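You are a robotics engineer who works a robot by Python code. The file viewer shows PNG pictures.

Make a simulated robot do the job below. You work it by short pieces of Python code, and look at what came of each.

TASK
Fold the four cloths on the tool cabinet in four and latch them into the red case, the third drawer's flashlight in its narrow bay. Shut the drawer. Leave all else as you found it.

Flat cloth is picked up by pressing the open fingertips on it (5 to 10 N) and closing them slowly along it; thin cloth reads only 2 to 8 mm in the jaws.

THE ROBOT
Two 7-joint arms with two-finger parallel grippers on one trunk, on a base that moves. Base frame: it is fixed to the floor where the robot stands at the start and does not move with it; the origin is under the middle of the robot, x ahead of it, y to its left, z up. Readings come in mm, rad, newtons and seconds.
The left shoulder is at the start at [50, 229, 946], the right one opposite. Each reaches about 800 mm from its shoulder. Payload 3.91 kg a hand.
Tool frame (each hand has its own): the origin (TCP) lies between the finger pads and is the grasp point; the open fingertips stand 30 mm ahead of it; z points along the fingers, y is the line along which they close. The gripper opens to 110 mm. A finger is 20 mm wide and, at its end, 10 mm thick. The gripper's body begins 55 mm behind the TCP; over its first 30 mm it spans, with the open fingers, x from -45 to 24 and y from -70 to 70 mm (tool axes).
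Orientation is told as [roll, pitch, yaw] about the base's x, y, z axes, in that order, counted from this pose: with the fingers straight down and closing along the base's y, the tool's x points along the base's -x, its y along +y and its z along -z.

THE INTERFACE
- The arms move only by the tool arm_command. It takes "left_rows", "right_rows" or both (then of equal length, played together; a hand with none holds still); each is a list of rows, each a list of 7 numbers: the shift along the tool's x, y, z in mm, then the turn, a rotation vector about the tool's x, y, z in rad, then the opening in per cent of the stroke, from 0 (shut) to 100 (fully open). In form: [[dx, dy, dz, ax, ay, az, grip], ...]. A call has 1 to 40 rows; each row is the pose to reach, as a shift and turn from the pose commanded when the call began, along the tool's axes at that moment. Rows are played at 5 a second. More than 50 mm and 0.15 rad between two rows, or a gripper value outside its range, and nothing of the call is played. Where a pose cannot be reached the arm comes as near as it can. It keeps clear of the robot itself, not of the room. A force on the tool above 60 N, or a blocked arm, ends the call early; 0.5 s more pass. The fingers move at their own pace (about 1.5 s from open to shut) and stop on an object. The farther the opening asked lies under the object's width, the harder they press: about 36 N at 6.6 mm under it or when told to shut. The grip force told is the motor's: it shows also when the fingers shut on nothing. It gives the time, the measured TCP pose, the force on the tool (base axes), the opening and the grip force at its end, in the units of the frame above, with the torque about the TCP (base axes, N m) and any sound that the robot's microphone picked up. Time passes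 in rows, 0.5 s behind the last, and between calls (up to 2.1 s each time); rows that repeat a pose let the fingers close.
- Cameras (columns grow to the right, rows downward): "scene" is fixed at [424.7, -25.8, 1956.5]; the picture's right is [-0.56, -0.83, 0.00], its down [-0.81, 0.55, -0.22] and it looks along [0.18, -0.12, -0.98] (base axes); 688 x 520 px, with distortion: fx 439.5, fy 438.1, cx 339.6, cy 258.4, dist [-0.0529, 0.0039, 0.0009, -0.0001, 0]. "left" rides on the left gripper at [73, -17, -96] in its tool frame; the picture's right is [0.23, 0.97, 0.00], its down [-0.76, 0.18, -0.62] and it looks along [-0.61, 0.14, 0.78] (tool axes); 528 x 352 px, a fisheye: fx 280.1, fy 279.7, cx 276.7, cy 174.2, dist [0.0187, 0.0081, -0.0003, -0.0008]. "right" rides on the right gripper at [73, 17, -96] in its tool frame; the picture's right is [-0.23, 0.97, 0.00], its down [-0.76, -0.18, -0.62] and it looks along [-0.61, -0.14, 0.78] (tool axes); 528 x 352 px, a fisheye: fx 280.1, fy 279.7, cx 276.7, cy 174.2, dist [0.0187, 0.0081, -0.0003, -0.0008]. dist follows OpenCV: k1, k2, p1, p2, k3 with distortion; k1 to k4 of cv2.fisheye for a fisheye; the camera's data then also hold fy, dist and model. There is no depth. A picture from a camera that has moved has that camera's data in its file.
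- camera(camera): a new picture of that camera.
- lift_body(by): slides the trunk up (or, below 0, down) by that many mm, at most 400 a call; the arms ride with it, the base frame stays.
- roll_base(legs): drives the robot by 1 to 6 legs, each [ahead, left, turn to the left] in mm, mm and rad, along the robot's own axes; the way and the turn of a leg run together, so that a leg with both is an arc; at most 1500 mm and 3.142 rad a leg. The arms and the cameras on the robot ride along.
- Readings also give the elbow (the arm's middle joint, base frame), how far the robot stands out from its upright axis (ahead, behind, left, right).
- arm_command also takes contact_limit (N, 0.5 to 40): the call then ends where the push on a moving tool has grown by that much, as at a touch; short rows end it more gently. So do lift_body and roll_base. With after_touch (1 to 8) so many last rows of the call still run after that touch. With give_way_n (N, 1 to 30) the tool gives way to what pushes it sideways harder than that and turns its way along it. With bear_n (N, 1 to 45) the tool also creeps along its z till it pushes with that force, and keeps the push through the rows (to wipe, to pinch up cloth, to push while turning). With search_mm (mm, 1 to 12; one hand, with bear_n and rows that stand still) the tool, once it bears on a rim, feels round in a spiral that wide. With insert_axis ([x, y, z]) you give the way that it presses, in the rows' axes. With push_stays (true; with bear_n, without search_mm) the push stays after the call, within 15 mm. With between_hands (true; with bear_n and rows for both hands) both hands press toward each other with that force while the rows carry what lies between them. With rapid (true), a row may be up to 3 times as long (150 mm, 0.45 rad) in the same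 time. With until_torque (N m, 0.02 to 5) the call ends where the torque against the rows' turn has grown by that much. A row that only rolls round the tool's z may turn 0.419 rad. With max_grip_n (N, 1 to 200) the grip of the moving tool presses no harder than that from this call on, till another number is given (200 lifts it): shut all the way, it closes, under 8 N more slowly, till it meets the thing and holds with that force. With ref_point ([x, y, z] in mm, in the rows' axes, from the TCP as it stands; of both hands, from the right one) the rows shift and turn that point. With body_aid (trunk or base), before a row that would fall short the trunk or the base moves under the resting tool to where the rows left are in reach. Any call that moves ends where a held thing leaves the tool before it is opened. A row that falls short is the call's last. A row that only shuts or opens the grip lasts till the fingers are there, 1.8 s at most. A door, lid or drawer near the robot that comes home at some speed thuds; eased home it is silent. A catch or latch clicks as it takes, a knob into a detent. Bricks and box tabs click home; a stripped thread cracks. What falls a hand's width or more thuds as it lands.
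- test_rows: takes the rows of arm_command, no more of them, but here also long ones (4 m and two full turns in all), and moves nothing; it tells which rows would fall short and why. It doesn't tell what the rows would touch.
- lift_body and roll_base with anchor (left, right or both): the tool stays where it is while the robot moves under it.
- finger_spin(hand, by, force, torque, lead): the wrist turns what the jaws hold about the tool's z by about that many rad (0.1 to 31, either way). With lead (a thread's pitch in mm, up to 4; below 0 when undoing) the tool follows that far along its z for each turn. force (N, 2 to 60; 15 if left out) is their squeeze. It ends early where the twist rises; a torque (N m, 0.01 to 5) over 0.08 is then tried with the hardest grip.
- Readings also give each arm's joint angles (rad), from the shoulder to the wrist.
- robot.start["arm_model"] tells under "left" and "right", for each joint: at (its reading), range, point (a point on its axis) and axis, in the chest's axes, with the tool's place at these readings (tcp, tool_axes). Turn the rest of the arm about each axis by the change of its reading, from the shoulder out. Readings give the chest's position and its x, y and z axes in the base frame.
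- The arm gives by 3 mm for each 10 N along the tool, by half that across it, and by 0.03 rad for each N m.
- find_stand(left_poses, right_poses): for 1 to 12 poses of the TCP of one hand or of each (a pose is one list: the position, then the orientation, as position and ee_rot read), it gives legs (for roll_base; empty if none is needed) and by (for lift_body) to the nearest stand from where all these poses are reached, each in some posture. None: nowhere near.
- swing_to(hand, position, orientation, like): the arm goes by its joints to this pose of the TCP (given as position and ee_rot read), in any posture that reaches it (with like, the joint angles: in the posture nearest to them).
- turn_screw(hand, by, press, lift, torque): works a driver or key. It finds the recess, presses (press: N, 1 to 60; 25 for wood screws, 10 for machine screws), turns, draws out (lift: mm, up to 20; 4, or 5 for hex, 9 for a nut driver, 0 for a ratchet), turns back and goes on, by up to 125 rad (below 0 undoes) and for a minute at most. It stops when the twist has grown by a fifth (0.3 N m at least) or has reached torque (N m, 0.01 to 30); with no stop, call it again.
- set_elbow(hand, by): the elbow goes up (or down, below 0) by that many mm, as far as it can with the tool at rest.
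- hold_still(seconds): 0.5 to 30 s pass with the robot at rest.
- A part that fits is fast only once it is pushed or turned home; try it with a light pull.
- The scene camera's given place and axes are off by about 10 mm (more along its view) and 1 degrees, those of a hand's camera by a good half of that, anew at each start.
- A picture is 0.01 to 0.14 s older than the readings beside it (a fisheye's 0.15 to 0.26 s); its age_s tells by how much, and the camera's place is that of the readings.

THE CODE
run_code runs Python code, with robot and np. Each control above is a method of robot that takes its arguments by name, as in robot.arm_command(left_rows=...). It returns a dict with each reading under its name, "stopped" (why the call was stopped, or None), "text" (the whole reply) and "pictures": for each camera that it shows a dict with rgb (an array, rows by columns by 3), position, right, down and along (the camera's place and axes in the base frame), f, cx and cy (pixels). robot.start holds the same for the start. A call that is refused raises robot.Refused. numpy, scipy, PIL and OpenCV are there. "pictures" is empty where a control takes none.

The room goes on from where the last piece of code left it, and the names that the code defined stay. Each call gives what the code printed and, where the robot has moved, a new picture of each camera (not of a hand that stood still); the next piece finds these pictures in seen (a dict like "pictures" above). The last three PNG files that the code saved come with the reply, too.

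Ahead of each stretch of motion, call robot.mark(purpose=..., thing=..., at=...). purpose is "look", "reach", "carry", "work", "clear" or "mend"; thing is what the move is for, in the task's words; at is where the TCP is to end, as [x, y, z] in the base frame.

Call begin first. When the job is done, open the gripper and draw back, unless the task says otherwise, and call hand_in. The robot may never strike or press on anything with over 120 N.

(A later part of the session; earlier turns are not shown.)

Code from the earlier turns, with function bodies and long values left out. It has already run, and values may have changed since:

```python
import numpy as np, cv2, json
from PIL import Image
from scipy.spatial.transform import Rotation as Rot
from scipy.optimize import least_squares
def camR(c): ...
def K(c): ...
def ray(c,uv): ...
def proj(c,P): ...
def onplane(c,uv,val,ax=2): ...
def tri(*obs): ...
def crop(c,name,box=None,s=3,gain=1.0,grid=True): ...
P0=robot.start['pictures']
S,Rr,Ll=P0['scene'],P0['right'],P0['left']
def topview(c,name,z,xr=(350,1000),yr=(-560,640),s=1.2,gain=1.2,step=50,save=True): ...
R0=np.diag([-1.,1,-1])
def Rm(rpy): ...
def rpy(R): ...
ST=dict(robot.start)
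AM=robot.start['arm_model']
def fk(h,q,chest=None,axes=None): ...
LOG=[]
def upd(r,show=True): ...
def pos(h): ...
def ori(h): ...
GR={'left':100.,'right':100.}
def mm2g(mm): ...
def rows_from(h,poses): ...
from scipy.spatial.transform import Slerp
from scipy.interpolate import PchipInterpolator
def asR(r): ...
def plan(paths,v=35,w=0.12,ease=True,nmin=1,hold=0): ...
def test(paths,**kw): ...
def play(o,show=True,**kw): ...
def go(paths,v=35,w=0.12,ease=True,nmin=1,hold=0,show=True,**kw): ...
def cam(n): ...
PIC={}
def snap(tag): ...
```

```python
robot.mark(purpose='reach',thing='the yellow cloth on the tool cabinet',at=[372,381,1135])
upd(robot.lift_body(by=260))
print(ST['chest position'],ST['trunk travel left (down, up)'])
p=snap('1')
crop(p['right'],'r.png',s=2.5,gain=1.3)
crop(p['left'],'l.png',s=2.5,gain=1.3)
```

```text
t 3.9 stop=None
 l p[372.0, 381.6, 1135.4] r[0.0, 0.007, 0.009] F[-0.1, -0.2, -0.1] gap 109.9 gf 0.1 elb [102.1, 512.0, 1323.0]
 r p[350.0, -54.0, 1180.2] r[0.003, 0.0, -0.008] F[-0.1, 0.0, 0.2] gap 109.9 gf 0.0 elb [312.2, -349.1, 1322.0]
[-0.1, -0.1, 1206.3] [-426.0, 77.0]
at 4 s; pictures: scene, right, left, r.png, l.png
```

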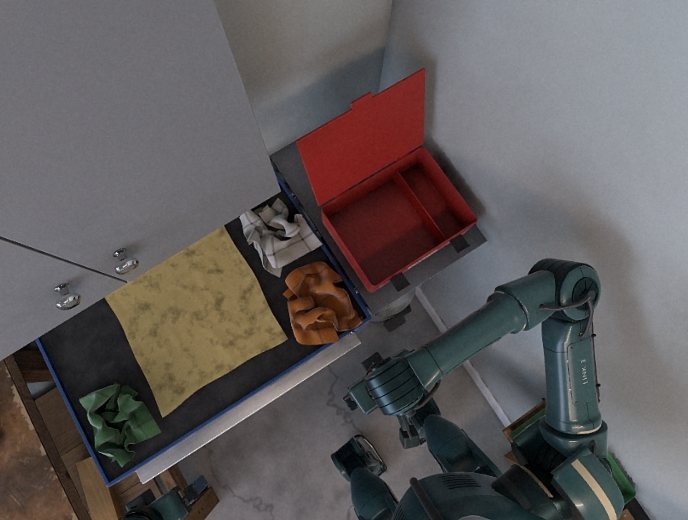

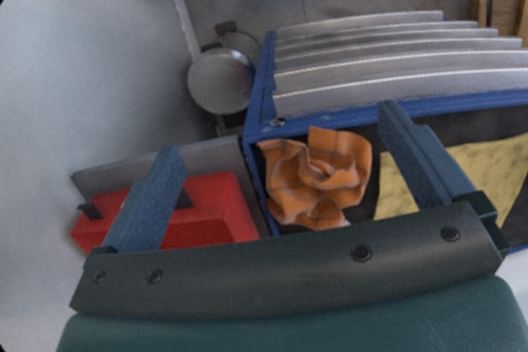

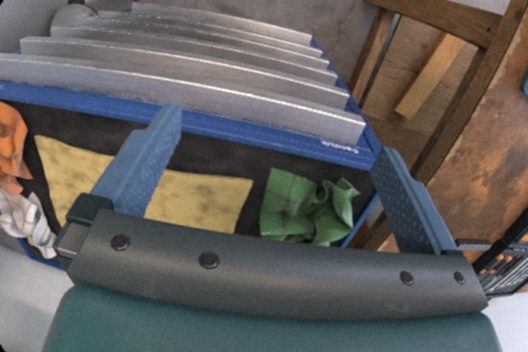

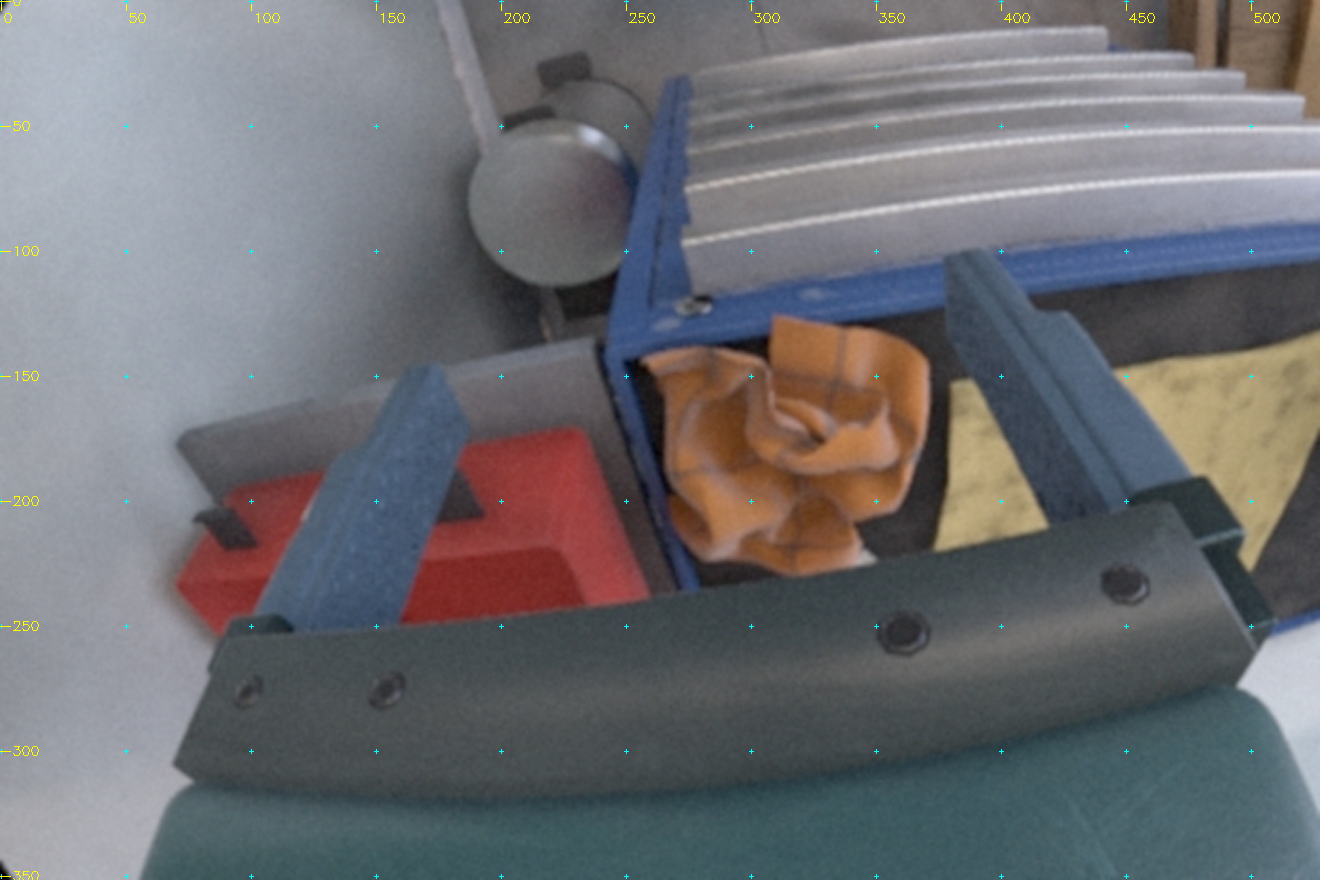

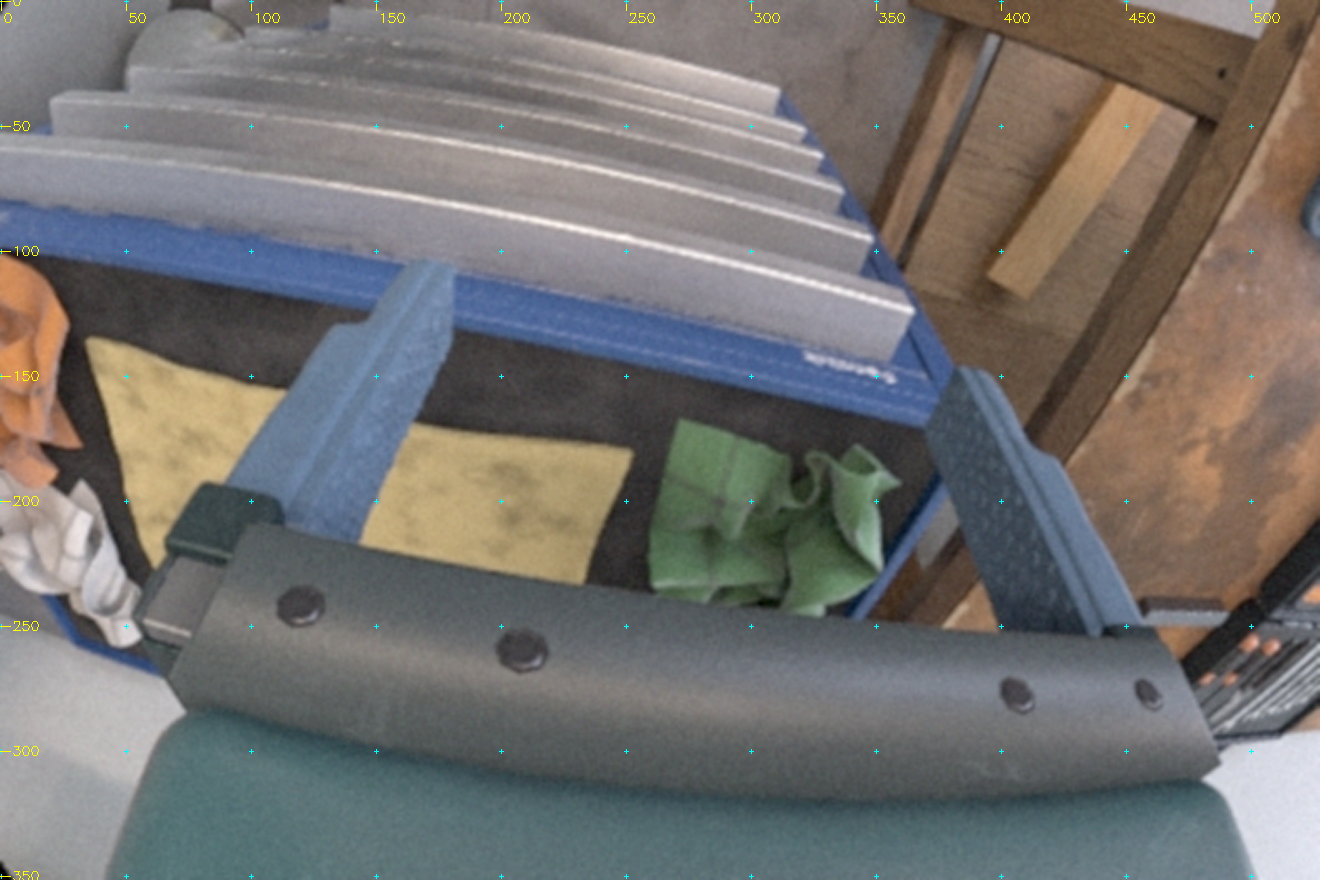

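```python
S,Rr,Ll=p['scene'],p['right'],p['left']
for X in (700,920):
    print(X,onplane(Rr,(527,320),X,0),onplane(Rr,(527,300),X,0),onplane(Rr,(50,350),X,0),onplane(Ll,(40,351),X,0),onplane(Ll,(0,351),X,0),onplane(Ll,(502,351),X,0))
print('yellow near right',tri((Rr,(380,152.3)),(Ll,(34.3,134.6))),tri((Rr,(380,152.3)),(S,(287.3,338.8))),tri((Ll,(34.3,134.6)),(S,(287.3,338.8))))
print('yellow near left',tri((Ll,(252.8,180)),(S,(162.3,417))))
print('H1 right',tri((Rr,(272.5,97)),(P0['right'],(269,173))), tri((Rr,(272.5,97)),(S,(361.5,343))))
print('H2 right',tri((Rr,(273.5,75.3)),(P0['right'],(269,173))),tri((Rr,(273.5,75.3)),(Ll,(20,39))))
print('H3 left',tri((Ll,(337,76)),(P0['left'],(379,155))),tri((Ll,(337,76)),(Rr,(521,38))))
print('H1 left',tri((Ll,(365,123.5)),(S,(143,483))))
print('corner',tri((Rr,(244,141)),(S,(370.5,317))))
crop(Rr,'r.png',(400,220,528,352),s=7,gain=1.0)
crop(Ll,'l.png',(0,200,140,352),s=6,gain=1.0)
```

```text
700 [ 700.     248.834 1198.387] [ 700.     265.132 1167.606] [ 700.    -651.333 1197.574] [ 700.     133.551 1189.817] [ 700.      70.857 1215.961] [ 700.     938.289 1157.804]
920 [ 920.     397.343 1157.935] [ 920.     422.135 1111.11 ] [ 920.    -971.995 1156.699] [ 920.       6.741 1166.55 ] [ 920.     -90.453 1207.08 ] [ 920.    1254.306 1116.921]
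yellow near right (array([520.5,  57.9, 957.3]), [0.1, 0.1]) (array([522. ,  53.5, 957. ]), [4.7, 4.7]) (array([524.9,  50. , 950.6]), [1.0, 1.0])
yellow near left (array([538.7, 383.3, 936.4]), [6.7, 6.7])
H1 right (array([499.9, -98.7, 723.9]), [1.0, 1.0]) (array([423. , -81.2, 914.4]), [4.8, 4.8])
H2 right (array([419.6, -75.7, 830. ]), [1.0, 1.0]) (array([418.2, -74.7, 830.2]), [1.5, 1.5])
H3 left (array([430.1, 509.5, 734. ]), [1.2, 1.2]) (array([433.1, 510. , 735.5]), [4.2, 4.2])
H1 left (array([440.2, 514.9, 892.5]), [9.8, 9.8])
corner (array([ 460.3, -129.8,  952.2]), [4.4, 4.4])
at 4 s; pictures: r.png, l.png
```

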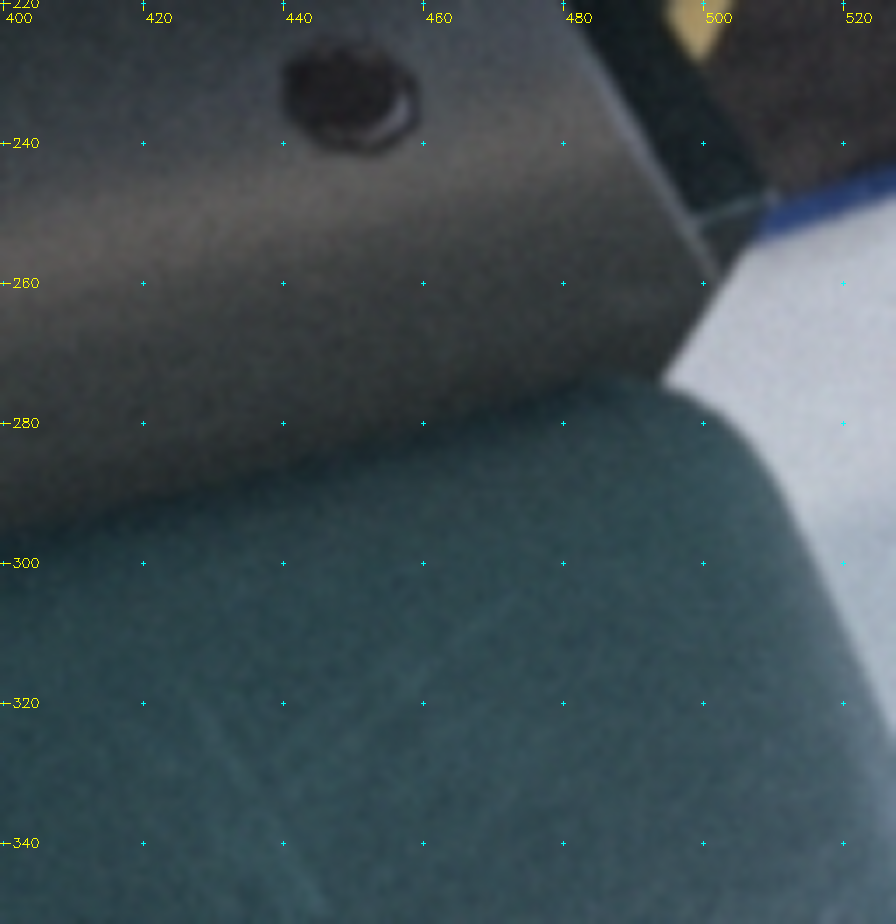

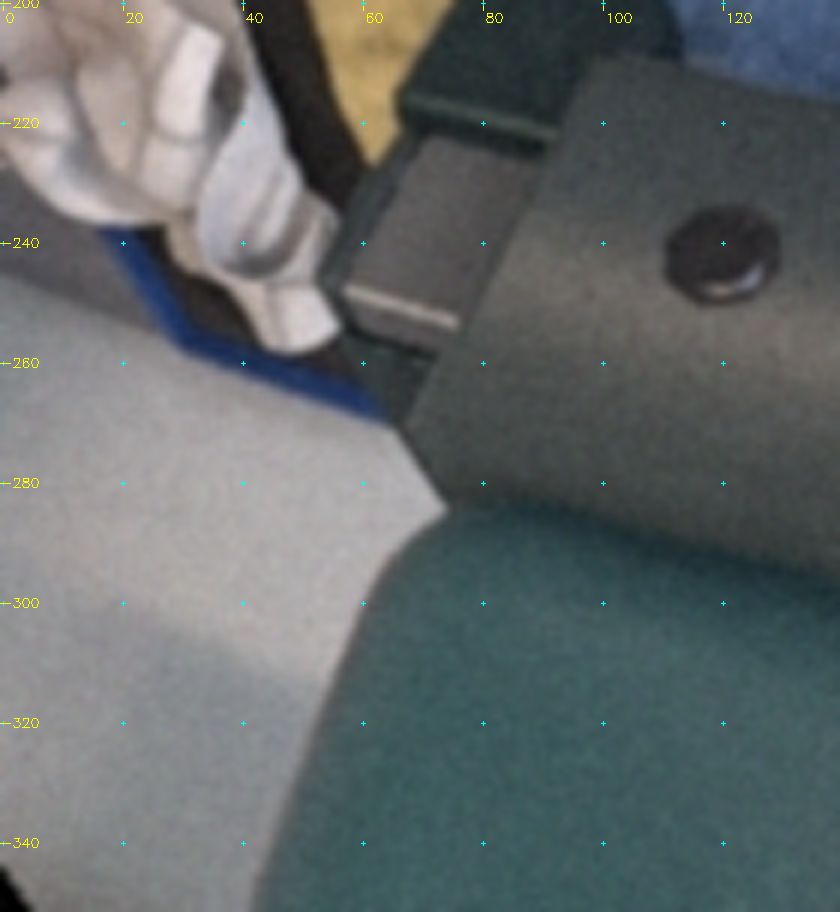

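```python
robot.mark(purpose='reach',thing='the yellow cloth on the tool cabinet',at=[470,96,1180])
upd(robot.roll_base(legs=[[120,150,0]]))
print(ST['chest position'],ST['robot x, y, heading'],ST['stands out'])
p=snap('2')
crop(p['right'],'r.png',s=2.5,gain=1.3)
crop(p['left'],'l.png',s=2.5,gain=1.3)
```

```text
t 5.7 stop=None
 l p[492.6, 533.9, 1134.5] r[-0.002, 0.008, 0.011] F[0.0, 0.3, 0.1] gap 109.9 gf 0.0 elb [221.9, 663.1, 1323.0]
 r p[472.1, 98.7, 1180.4] r[0.002, 0.002, -0.006] F[0.1, 0.3, 0.1] gap 109.9 gf 0.1 elb [433.9, -196.8, 1323.1]
[121.6, 151.5, 1206.3] [122.0, 149.0, 0.005] [420.0, 300.0, 580.0, 400.0]
at 6 s; pictures: scene, right, left, r.png, l.png
```

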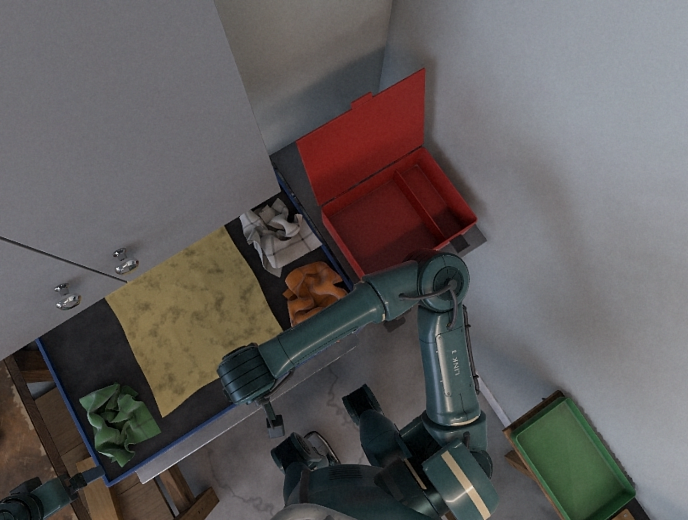

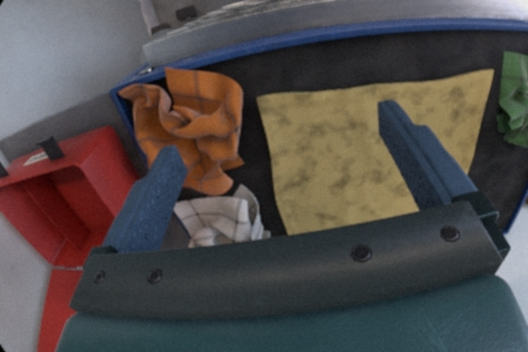

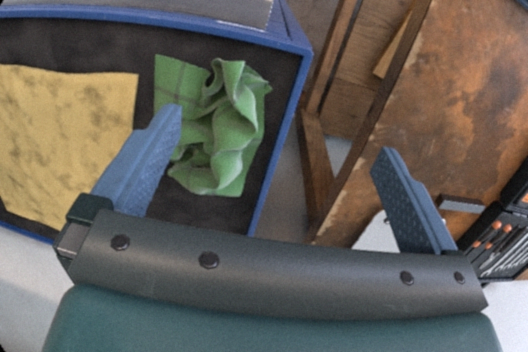

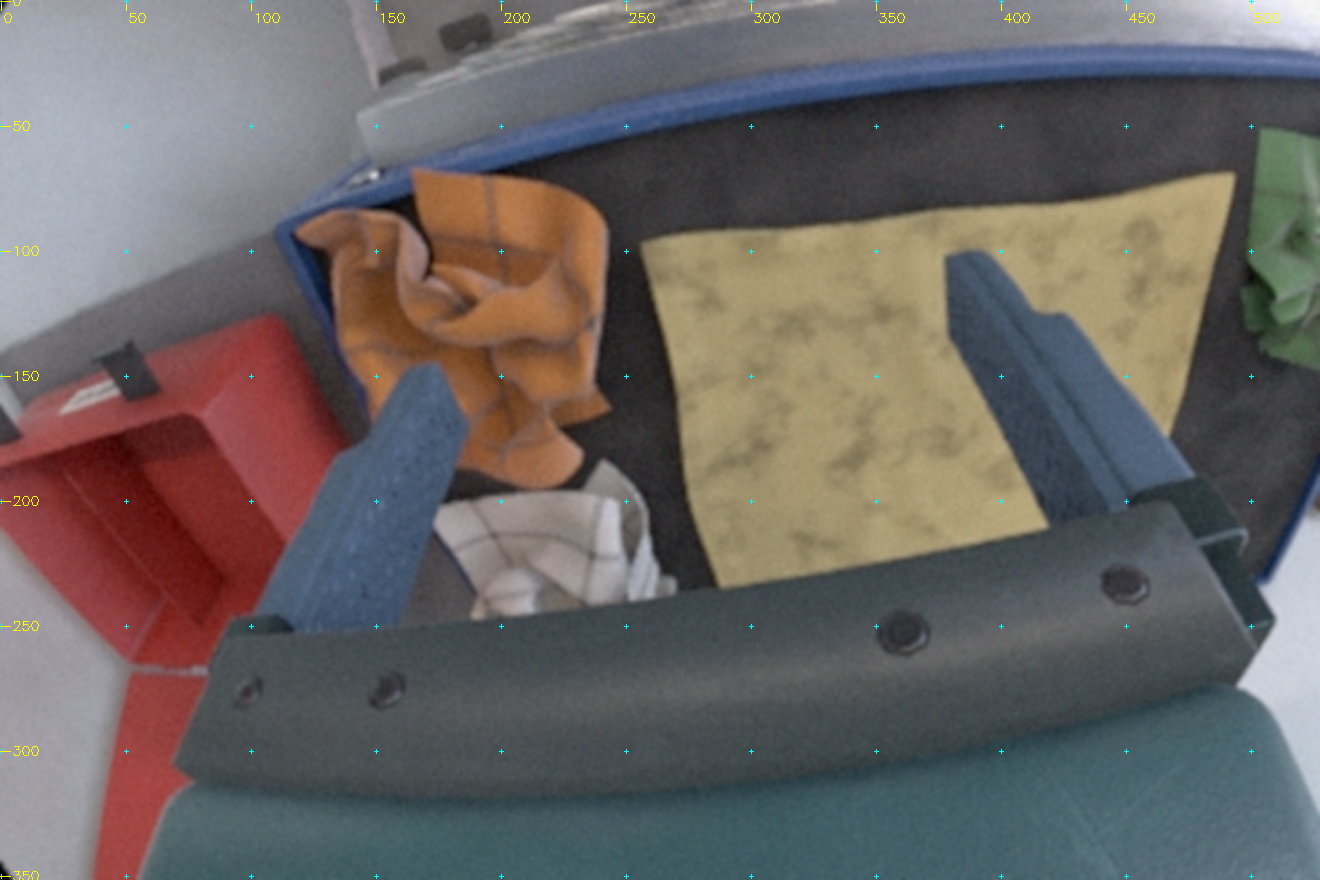

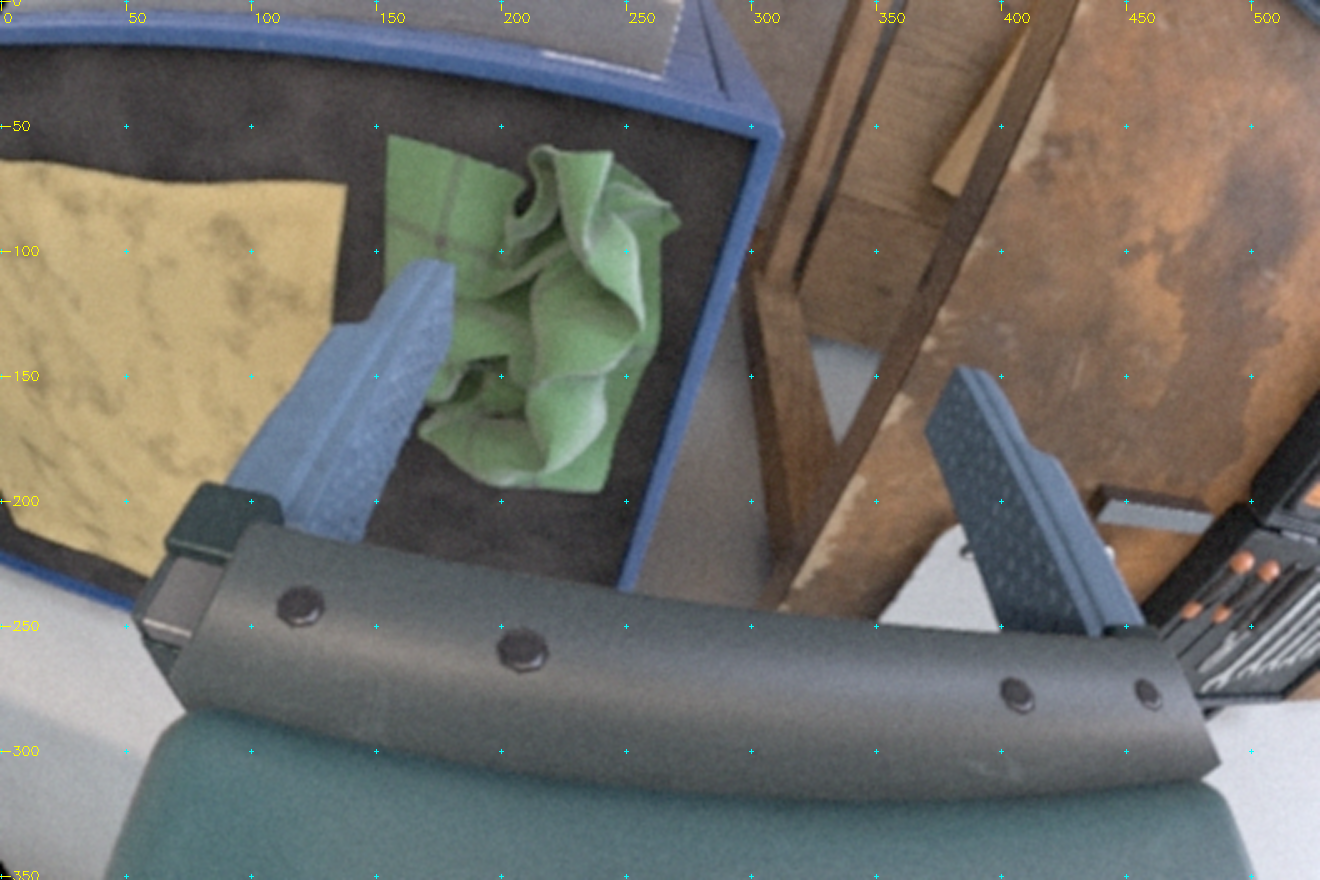

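```python
def toolpose_of(c,h):
    # tool pose from the camera's told place
    m=MOUNT[h];R=camR(c)@m[1].T;return np.array(c['position'])-R@m[0],R
MOUNT={}
for h in('left','right'):
    c=PIC['2'][h];MOUNT[h]=(ori(h).T@(c['position']-pos(h)),ori(h).T@camR(c));print(h,MOUNT[h])
ims=[]
for h in('left','right'):
    c=PIC['2'][h];a=cv2.resize(c['rgb'],None,fx=5,fy=5,interpolation=cv2.INTER_CUBIC)
    for sy in(-1,1):
        for x in(-10,10):
            for y in (55,65):
              for z in (30,):
                uv=proj(c,pos(h)+ori(h)@np.array([x,sy*y,z]));cv2.circle(a,tuple(int((u+.5)*5) for u in uv),3,(255,0,0) if y==55 else (255,255,0),-1)
                print(h,x,sy*y,uv)
    ims.append(np.hstack([a[85*5:185*5,135*5:205*5],a[85*5:185*5,355*5:425*5]]))
Image.fromarray(np.hstack(ims)).save('f.png')
```

```text
left (array([ 72.76 , -16.802, -96.288]), array([[ 0.226, -0.762, -0.606],
       [ 0.974,  0.177,  0.141],
       [ 0.   , -0.622,  0.783]]))
right (array([ 72.697,  17.557, -95.82 ]), array([[-0.227, -0.762, -0.607],
       [ 0.974, -0.177, -0.143],
       [ 0.001, -0.623,  0.782]]))
left -10 -55 [173.181 132.998]
left -10 -65 [156.076 130.062]
left 10 -55 [174.4    99.572]
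left 10 -65 [156.095  96.749]
left -10 55 [364.152 169.476]
left -10 65 [378.685 172.531]
left 10 55 [378.138 141.479]
left 10 65 [393.199 145.355]
right -10 -55 [188.411 169.819]
right -10 -65 [173.911 172.865]
right 10 -55 [174.322 141.846]
right 10 -65 [159.303 145.719]
right -10 55 [379.689 133.283]
right -10 65 [396.878 130.33 ]
right 10 55 [378.399  99.764]
right 10 65 [396.803  96.917]
at 6 s; pictures: f.png
```

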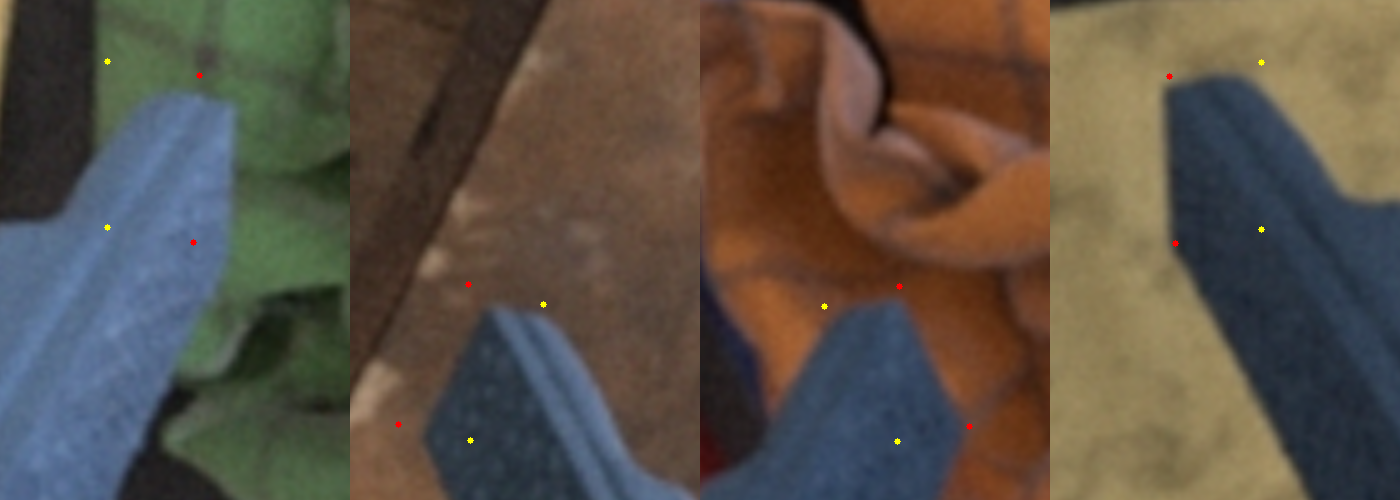

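```python
MOUNT={'left':(np.array([72.8,-17,-96.]),MOUNT['left'][1]),'right':(np.array([72.8,17,-96.]),MOUNT['right'][1])}
OBS={
'A':[('0','scene',(287.3,338.8)),('1','right',(380,152.3)),('1','left',(34.3,134.6)),('2','right',(255.7,96.3))],
'B':[('0','scene',(162.3,417)),('1','left',(252.8,180)),('2','right',(493.5,68.3)),('2','left',(138.5,73.3))],
'C':[('0','scene',(161,432.3)),('1','left',(271.5,167)),('2','right',(503.3,51)),('2','left',(154.8,53.3))],
'D':[('0','scene',(338.5,341)),('1','right',(309.3,125.5)),('2','right',(164.5,66.8))],
'E':[('0','scene',(282,293.5)),('1','left',(32.5,178.5)),('2','right',(244,163))],
'F':[('0','scene',(279.7,277)),('1','left',(32,191)),('2','right',(241,183.3))],
'G':[('0','scene',(370.5,317)),('1','right',(243.5,141)),('2','right',(110.5,92))],
'H':[('0','scene',(108.5,486.5)),('2','left',(312.8,53))],
'I':[('0','scene',(79,398)),('2','left',(240,196))],
'H1r':[('1','scene',(361.5,343)),('1','right',(272.5,97)),('2','right',(143,46))],
'H1l':[('0','scene',(143,483.3)),('1','left',(365,123.5))],
'H2r':[('0','right',(269,173)),('1','right',(273.5,75.3)),('1','left',(20,39))],
'H3l':[('0','left',(379,155)),('1','left',(337,76)),('1','right',(521,38))],
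'H6l':[('0','right',(488,25.5)),('0','left',(325,57.5)),('1','left',(311.5,37)),('1','right',(442,12))],
'shelf':[('0','scene',(372.5,315)),('1','right',(238,135.5))],
'shelfR':[('0','scene',(486.5,240)),('1','right',(71,176))],
}
FING={'left':[((1,-55),(181.3,105.3)),((-1,-55),(180.1,137.5)),((1,55),(383.1,145.5)),((-1,55),(369.1,172.1))],
'right':[((1,-55),(174.5,144.1)),((-1,-55),(187.7,170.1)),((1,55),(377.5,102.1)),((-1,55),(378.5,133.5))]}
CAL={n:np.zeros(6) for n in('scene','left','right')}
def which(c):
    if c['model']!='fisheye': return 'scene'
    return c.get('name')
def fix(c,n,cal=None,d=None):
    k=CAL[n] if cal is None else cal
    R=camR(c);o=dict(c);R2=R@Rot.from_rotvec(k[3:]).as_matrix()
    o['position']=np.array(c['position'])+R@k[:3]+(0 if d is None else d)
    o['right'],o['down'],o['along']=R2.T;return o
FLAT=['A','B','C'];ZT=None
def BA():
    names=list(OBS);views=sorted({(t,n) for o in OBS.values() for t,n,_ in o if n!='scene'})
    X0=np.array([tri(*[(PIC[t][n],uv) for t,n,uv in OBS[k]])[0] for k in names])
    def un(x): 
        return {'scene':x[:6],'left':x[6:12],'right':x[12:18]},x[18],x[19:19+3*len(views)].reshape(-1,3),x[19+3*len(views):].reshape(-1,3)
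    def f(x):
        cal,w,dv,X=un(x);r=[cal['scene'][:3]/10,cal['scene'][3:]/.012]
        for h in('left','right'):
            r+=[cal[h][:3]/3,cal[h][3:]/.008]
            c=fix(PIC['2'][h],h,cal[h]);tp,tR=toolpose_of(PIC['2'][h],h)
            for (sx,y),uv in FING[h]: r.append((proj(c,tp+tR@np.array([sx*w,y,30]))-uv)/1.0)
        r+=[dv.ravel()/2.0,[(w-9.7)/.5]]
        C={v:fix(PIC[v[0]][v[1]],v[1],cal[v[1]],dv[i]) for i,v in enumerate(views)};sc=fix(PIC['0']['scene'],'scene',cal['scene'])
        for i,k in enumerate(names):
            for t,n,uv in OBS[k]: r.append((proj(sc if n=='scene' else C[(t,n)],X[i])-uv)/0.7)
        zs=np.array([X[names.index(k)][2] for k in FLAT]);r.append((zs-(zs.mean() if ZT is None else ZT))/1.0)
        return np.concatenate([np.ravel(a) for a in r])
    s=least_squares(f,np.r_[np.zeros(18),10,np.zeros(3*len(views)),X0.ravel()],loss='soft_l1',x_scale='jac')
    cal,w,dv,X=un(s.x);CAL.update(cal)
    print('cost',s.cost,'w',w);print(cal);print(dict(zip(views,dv.round(1).tolist())))
    for k,x in zip(names,X): print(k,x.round(1))
    return dict(zip(names,X))
PT=BA()
```

```text
cost 17.376045929340748 w 9.616723518793423
{'scene': array([  2.495,  -0.879, -12.278,  -0.008,  -0.007,   0.005]), 'left': array([-4.16 , -2.827, -1.503, -0.006,  0.004,  0.006]), 'right': array([ 1.809, -0.055, -0.419,  0.005, -0.004, -0.007])}
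{('0', 'left'): [0.3, 1.4, 0.7], ('0', 'right'): [-0.8, 0.5, -1.6], ('1', 'left'): [2.8, 0.7, -0.7], ('1', 'right'): [0.3, 0.5, 0.7], ('2', 'left'): [-0.3, -1.7, 0.4], ('2', 'right'): [-1.3, -2.1, -0.1]}
A [519.6  58.8 955.5]
B [530.3 386.  954.9]
C [505.4 404.1 954.4]
D [449.8 -34.2 965. ]
E [615.9  14.2 952.2]
F [651.8  -2.5 951. ]
G [ 454.5 -123.3  962.8]
H [473.8 561.9 955. ]
I [673.1 523.5 960.6]
H1r [419.  -75.2 919.5]
H1l [436.2 514.2 913.5]
H2r [418.6 -75.4 826.2]
H3l [433.5 510.7 730.4]
H6l [433.1 512.7 330.7]
shelf [ 455.7 -133.3  941.3]
shelfR [ 447.3 -462.1  948.5]
at 6 s; pictures: none, as the robot has not moved
```

```python
def V(tag,n): return fix(PIC[tag][n],n)
pi=np.pi
Y90=[0,0,-pi/2-0.03]
path={'left':[([535,420,1075],[0,0,-1.0],mm2g(60)),([554,370,1015],Y90,mm2g(38))],
      'right':[([520,80,1090],[0,0,-1.0],mm2g(60)),([545,74,1015],Y90,mm2g(38))]}
test(path)
topview(V('0','scene'),'t.png',954,xr=(430,900),yr=(-160,580),s=2)
```

```text
15 rows: every row is in reach
at 6 s; pictures: scene, t.png
```

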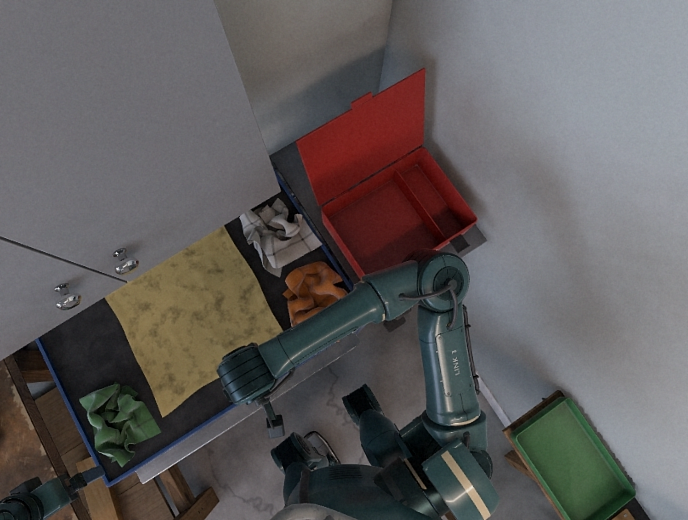

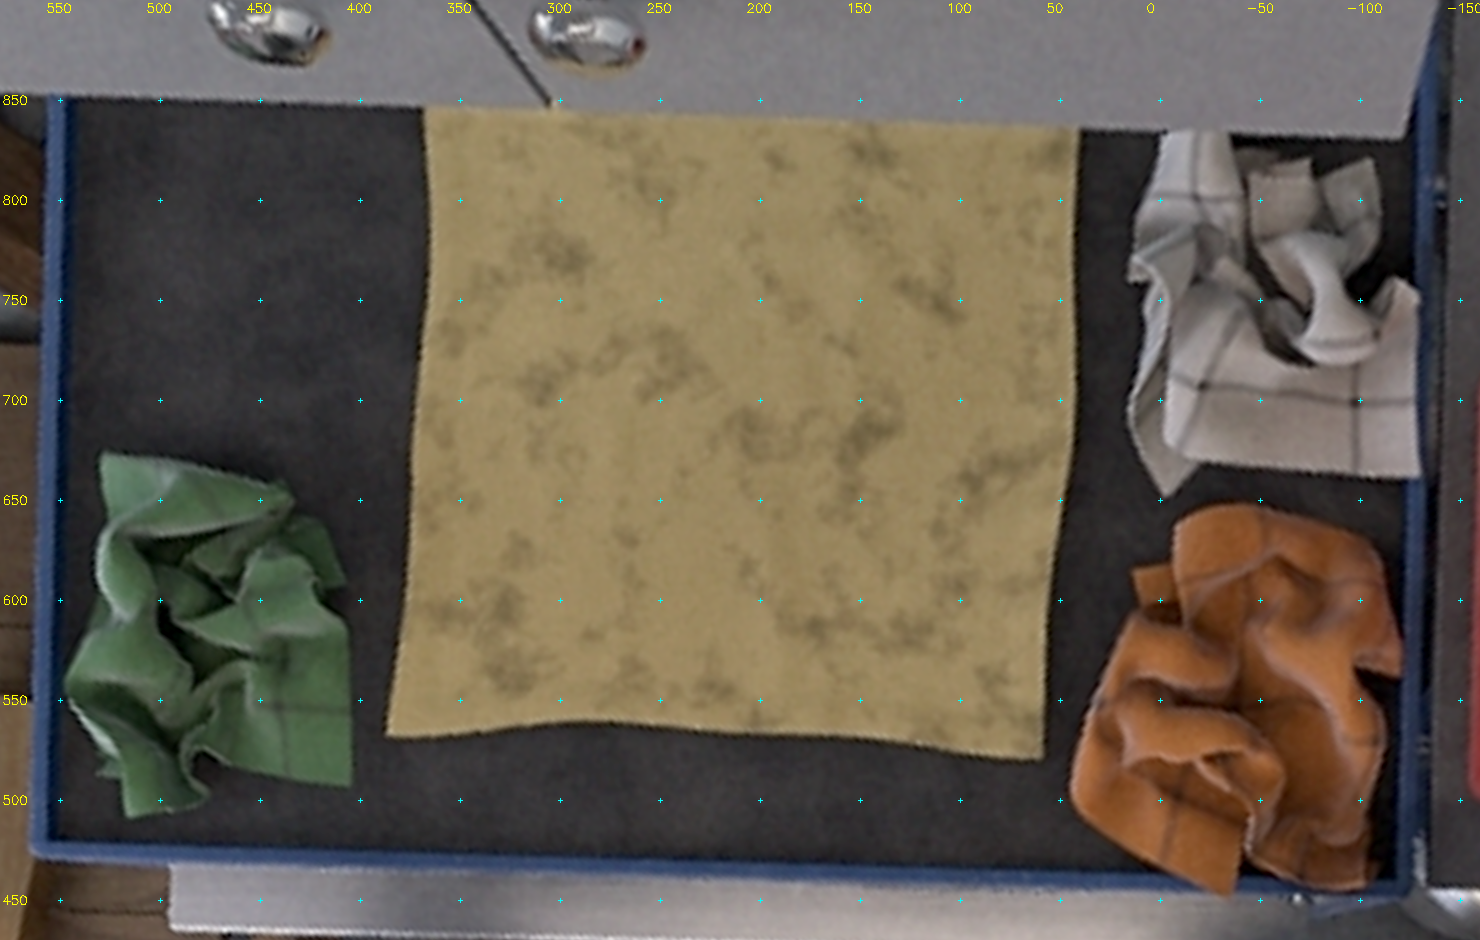

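```python
robot.mark(purpose='reach',thing='the yellow cloth, its two near corners',at=[554,370,984])
path={'left':[([535,420,1075],[0,0,-1.0],mm2g(60)),([555,368,1012],Y90,mm2g(38))],
      'right':[([520,80,1090],[0,0,-1.0],mm2g(60)),([545,74,1012],Y90,mm2g(38))]}
go(path)
print(ST['left_joint angles'],ST['right_joint angles'])
p=snap('3')
def tipmarks(c,h,z=None,gap=None):
    g=(ST[h+'_finger_gap'] if gap is None else gap)/2;out=[]
    for s in(-1,1):
        q=np.array([pos(h)+ori(h)@np.array([x,s*y,30]) for x,y in[(-10,g),(10,g),(10,g+8),(-10,g+8)]])
        if z is not None: q[:,2]=z
        out.append(q)
    return out
def draw(c,name,polys=(),pts=(),box=None,s=2.5,gain=1.2):
    crop(c,name,box,s,gain);a=np.array(Image.open(name));x0,y0=(box or (0,0))[:2]
    T=lambda P:np.round((proj(c,np.array(P,float).reshape(-1,3))-[x0,y0]+.5)*s).astype(np.int32)
    for q in polys: cv2.polylines(a,[T(q)],True,(255,0,0),1)
    for q in pts: cv2.circle(a,tuple(int(u) for u in T(q)[0]),4,(255,0,255),1)
    Image.fromarray(a).save(name)
for h in('left','right'): draw(V('3',h),h[0]+'.png',tipmarks(None,h,954)+tipmarks(None,h),[PT['A'],PT['B'],PT['C']])
```

```text
t 9.2 stop=None
 l p[554.3, 366.9, 1012.5] r[0.002, 0.005, -1.599] F[0.0, 0.1, 0.3] gap 39.2 gf 0.0 elb [379.2, 571.1, 1334.1]
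 r p[544.8, 73.3, 1012.3] r[0.002, 0.005, -1.597] F[-0.2, -0.1, 0.0] gap 39.2 gf 0.1 elb [449.1, -206.1, 1264.9]
  >> left joints allow a turn about the tool's z of: [2.269, -3.665] | right joints allow a turn about the tool's z of: [3.491, -2.793]
[-0.963, 2.433, 0.768, 1.915, 1.906, -1.098, -0.663] [1.799, 0.487, -1.859, 1.836, -1.417, 1.342, -0.237]
at 9 s; pictures: scene, right, left, l.png, r.png
```

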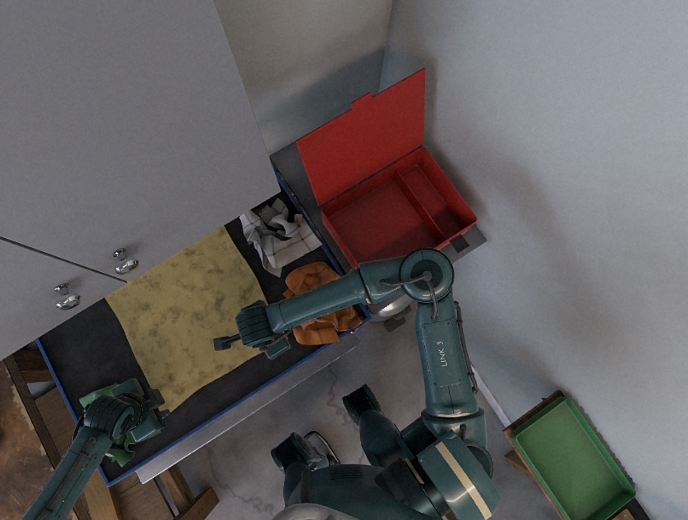

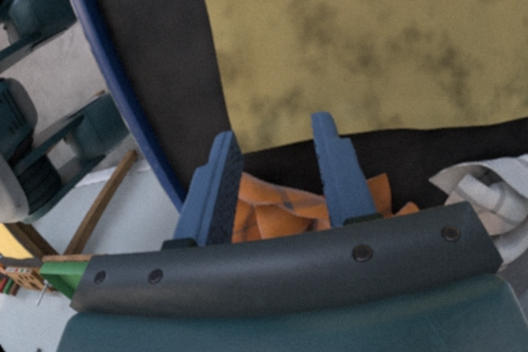

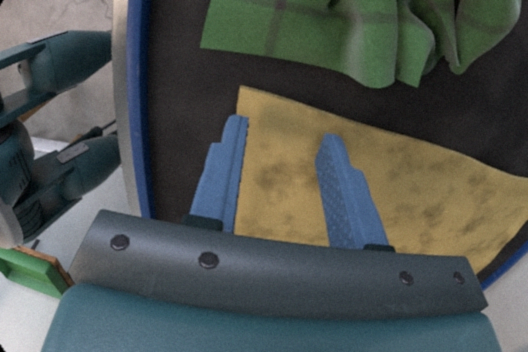

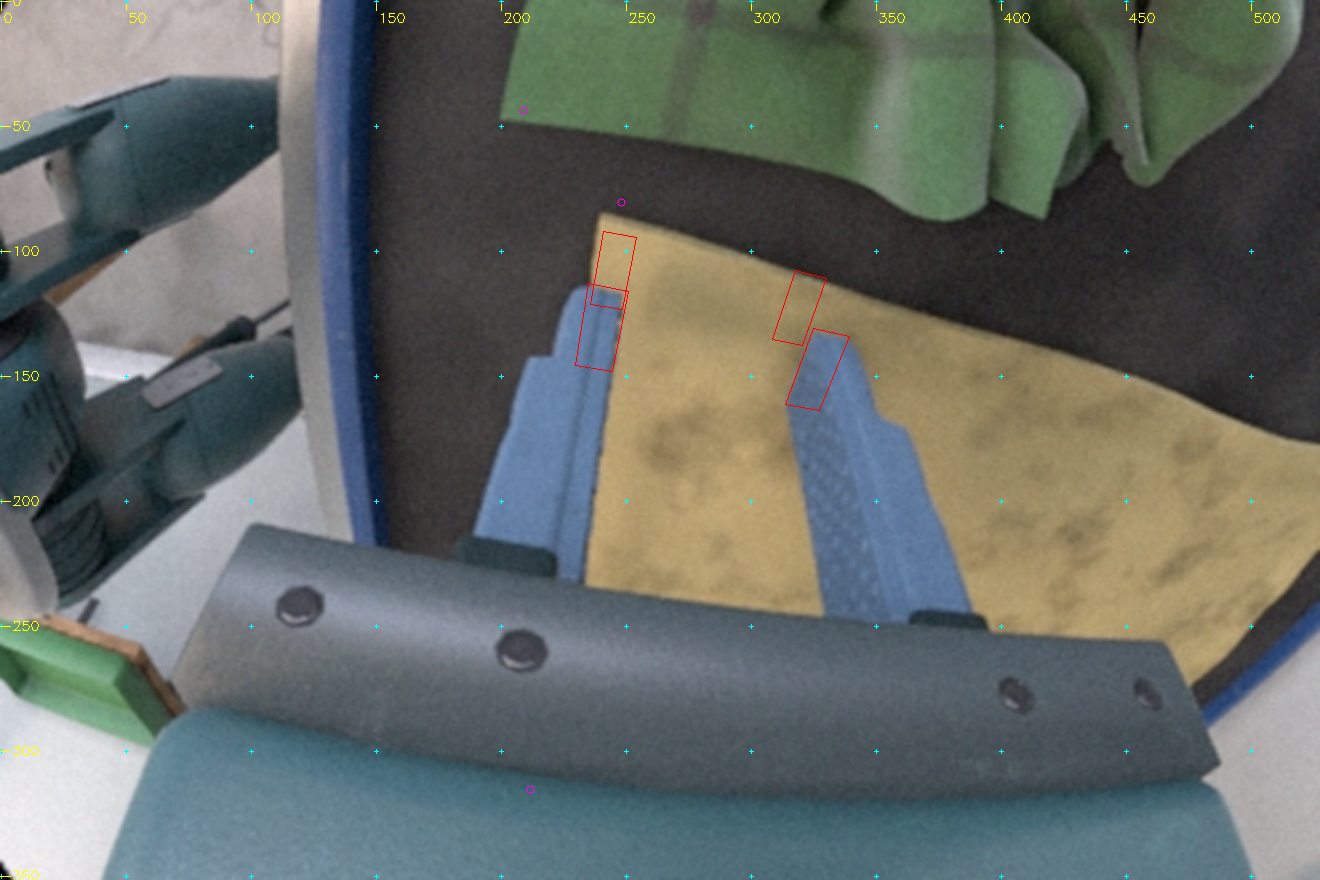

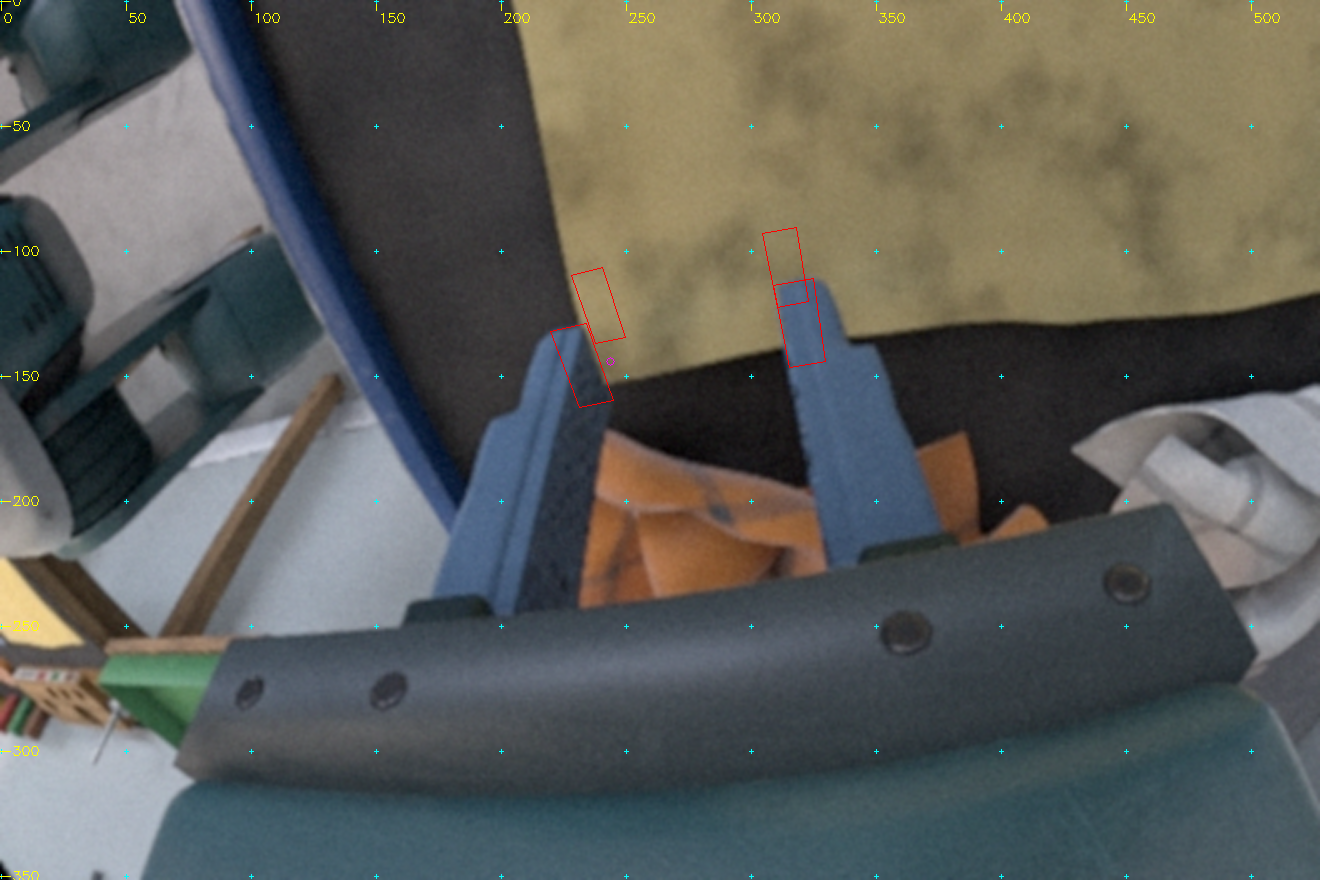

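```python
print(onplane(V('3','left'),(239.5,84.3),954),onplane(V('3','right'),(238,155),954))
go({'left':[([553,364,991],None,None)],'right':[([544,71,991],None,None)]},v=12,nmin=2)
def still(hs,n,**kw):
    return upd(robot.arm_command(**{h+'_rows':[[0,0,0,0,0,0,GR[h]]]*n for h in hs},**kw))
robot.mark(purpose='work',thing='pinch up the yellow cloth at its two near corners',at=[553,364,984])
r=still(['left','right'],6,bear_n=7)
```

```text
[525.724 382.399 954.   ] [512.687  50.596 954.   ]
t 10.5 stop=None
 l p[552.8, 363.8, 993.3] r[0.002, 0.002, -1.599] F[-0.2, 0.8, 5.2] gap 36.4 gf 0.3 elb [386.0, 567.9, 1327.0]
 r p[544.1, 70.6, 992.2] r[0.002, 0.007, -1.595] F[0.1, 0.0, 2.9] gap 36.4 gf 0.6 elb [449.9, -207.2, 1255.0]
  >> left joints allow a turn about the tool's z of: [2.269, -3.665] | right joints allow a turn about the tool's z of: [3.491, -2.793]
t 12.0 stop=None
 l p[552.7, 363.8, 993.2] r[0.002, 0.0, -1.599] F[0.4, 1.4, 5.8] gap 36.4 gf 0.7 elb [386.0, 567.9, 1327.0]
 r p[543.7, 70.9, 991.3] r[0.005, 0.002, -1.597] F[-0.1, -0.9, 8.8] gap 36.4 gf 0.9 elb [451.1, -206.1, 1254.9]
  >> left joints allow a turn about the tool's z of: [2.269, -3.665] | right joints allow a turn about the tool's z of: [3.491, -2.793]
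at 12 s; pictures: scene, right, left
```

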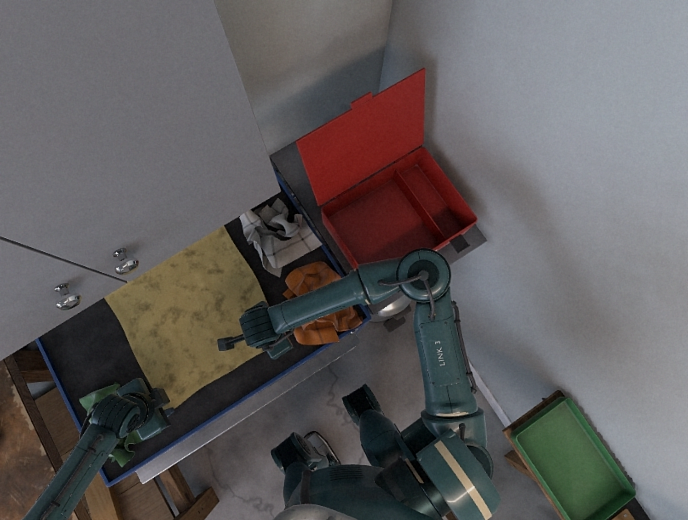

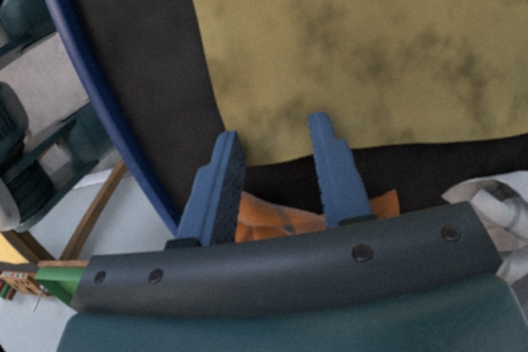

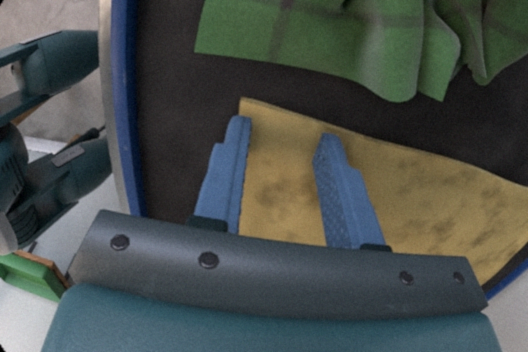

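```python
def closeslow(hs,n=7,bear=7,extra=2,**kw):
    rows={h+'_rows':[[0,0,0,0,0,0,float(g)] for g in list(np.linspace(GR[h],0,n+1)[1:])+[0]*extra] for h in hs}
    if bear: kw['bear_n']=bear
    r=upd(robot.arm_command(**rows,**kw))
    for h in hs: GR[h]=0.
    return r
r=closeslow(['left','right'])
p=snap('4')
def pair(tag,box=(170,60,400,260),s=3.2,gain=1.3,name='h.png'):
    A=[]
    for h in('left','right'):
        crop(PIC[tag][h],'_tmp.jpg',box,s,gain);A.append(np.array(Image.open('_tmp.jpg')))
    Image.fromarray(np.hstack(A)).save(name)
pair('4')
```

```text
t 19.6 stop=None
 l p[552.7, 363.4, 993.2] r[0.005, -0.002, -1.602] F[0.3, -1.4, 5.6] gap 7.7 gf 20.1 elb [386.0, 567.9, 1327.0]
 r p[543.5, 71.0, 991.3] r[0.005, 0.0, -1.599] F[-0.7, -0.6, 8.7] gap 8.0 gf 19.6 elb [451.1, -205.0, 1253.9]
  >> left joints allow a turn about the tool's z of: [2.269, -3.665] | right joints allow a turn about the tool's z of: [3.491, -2.793]
at 20 s; pictures: scene, right, left, h.png
```

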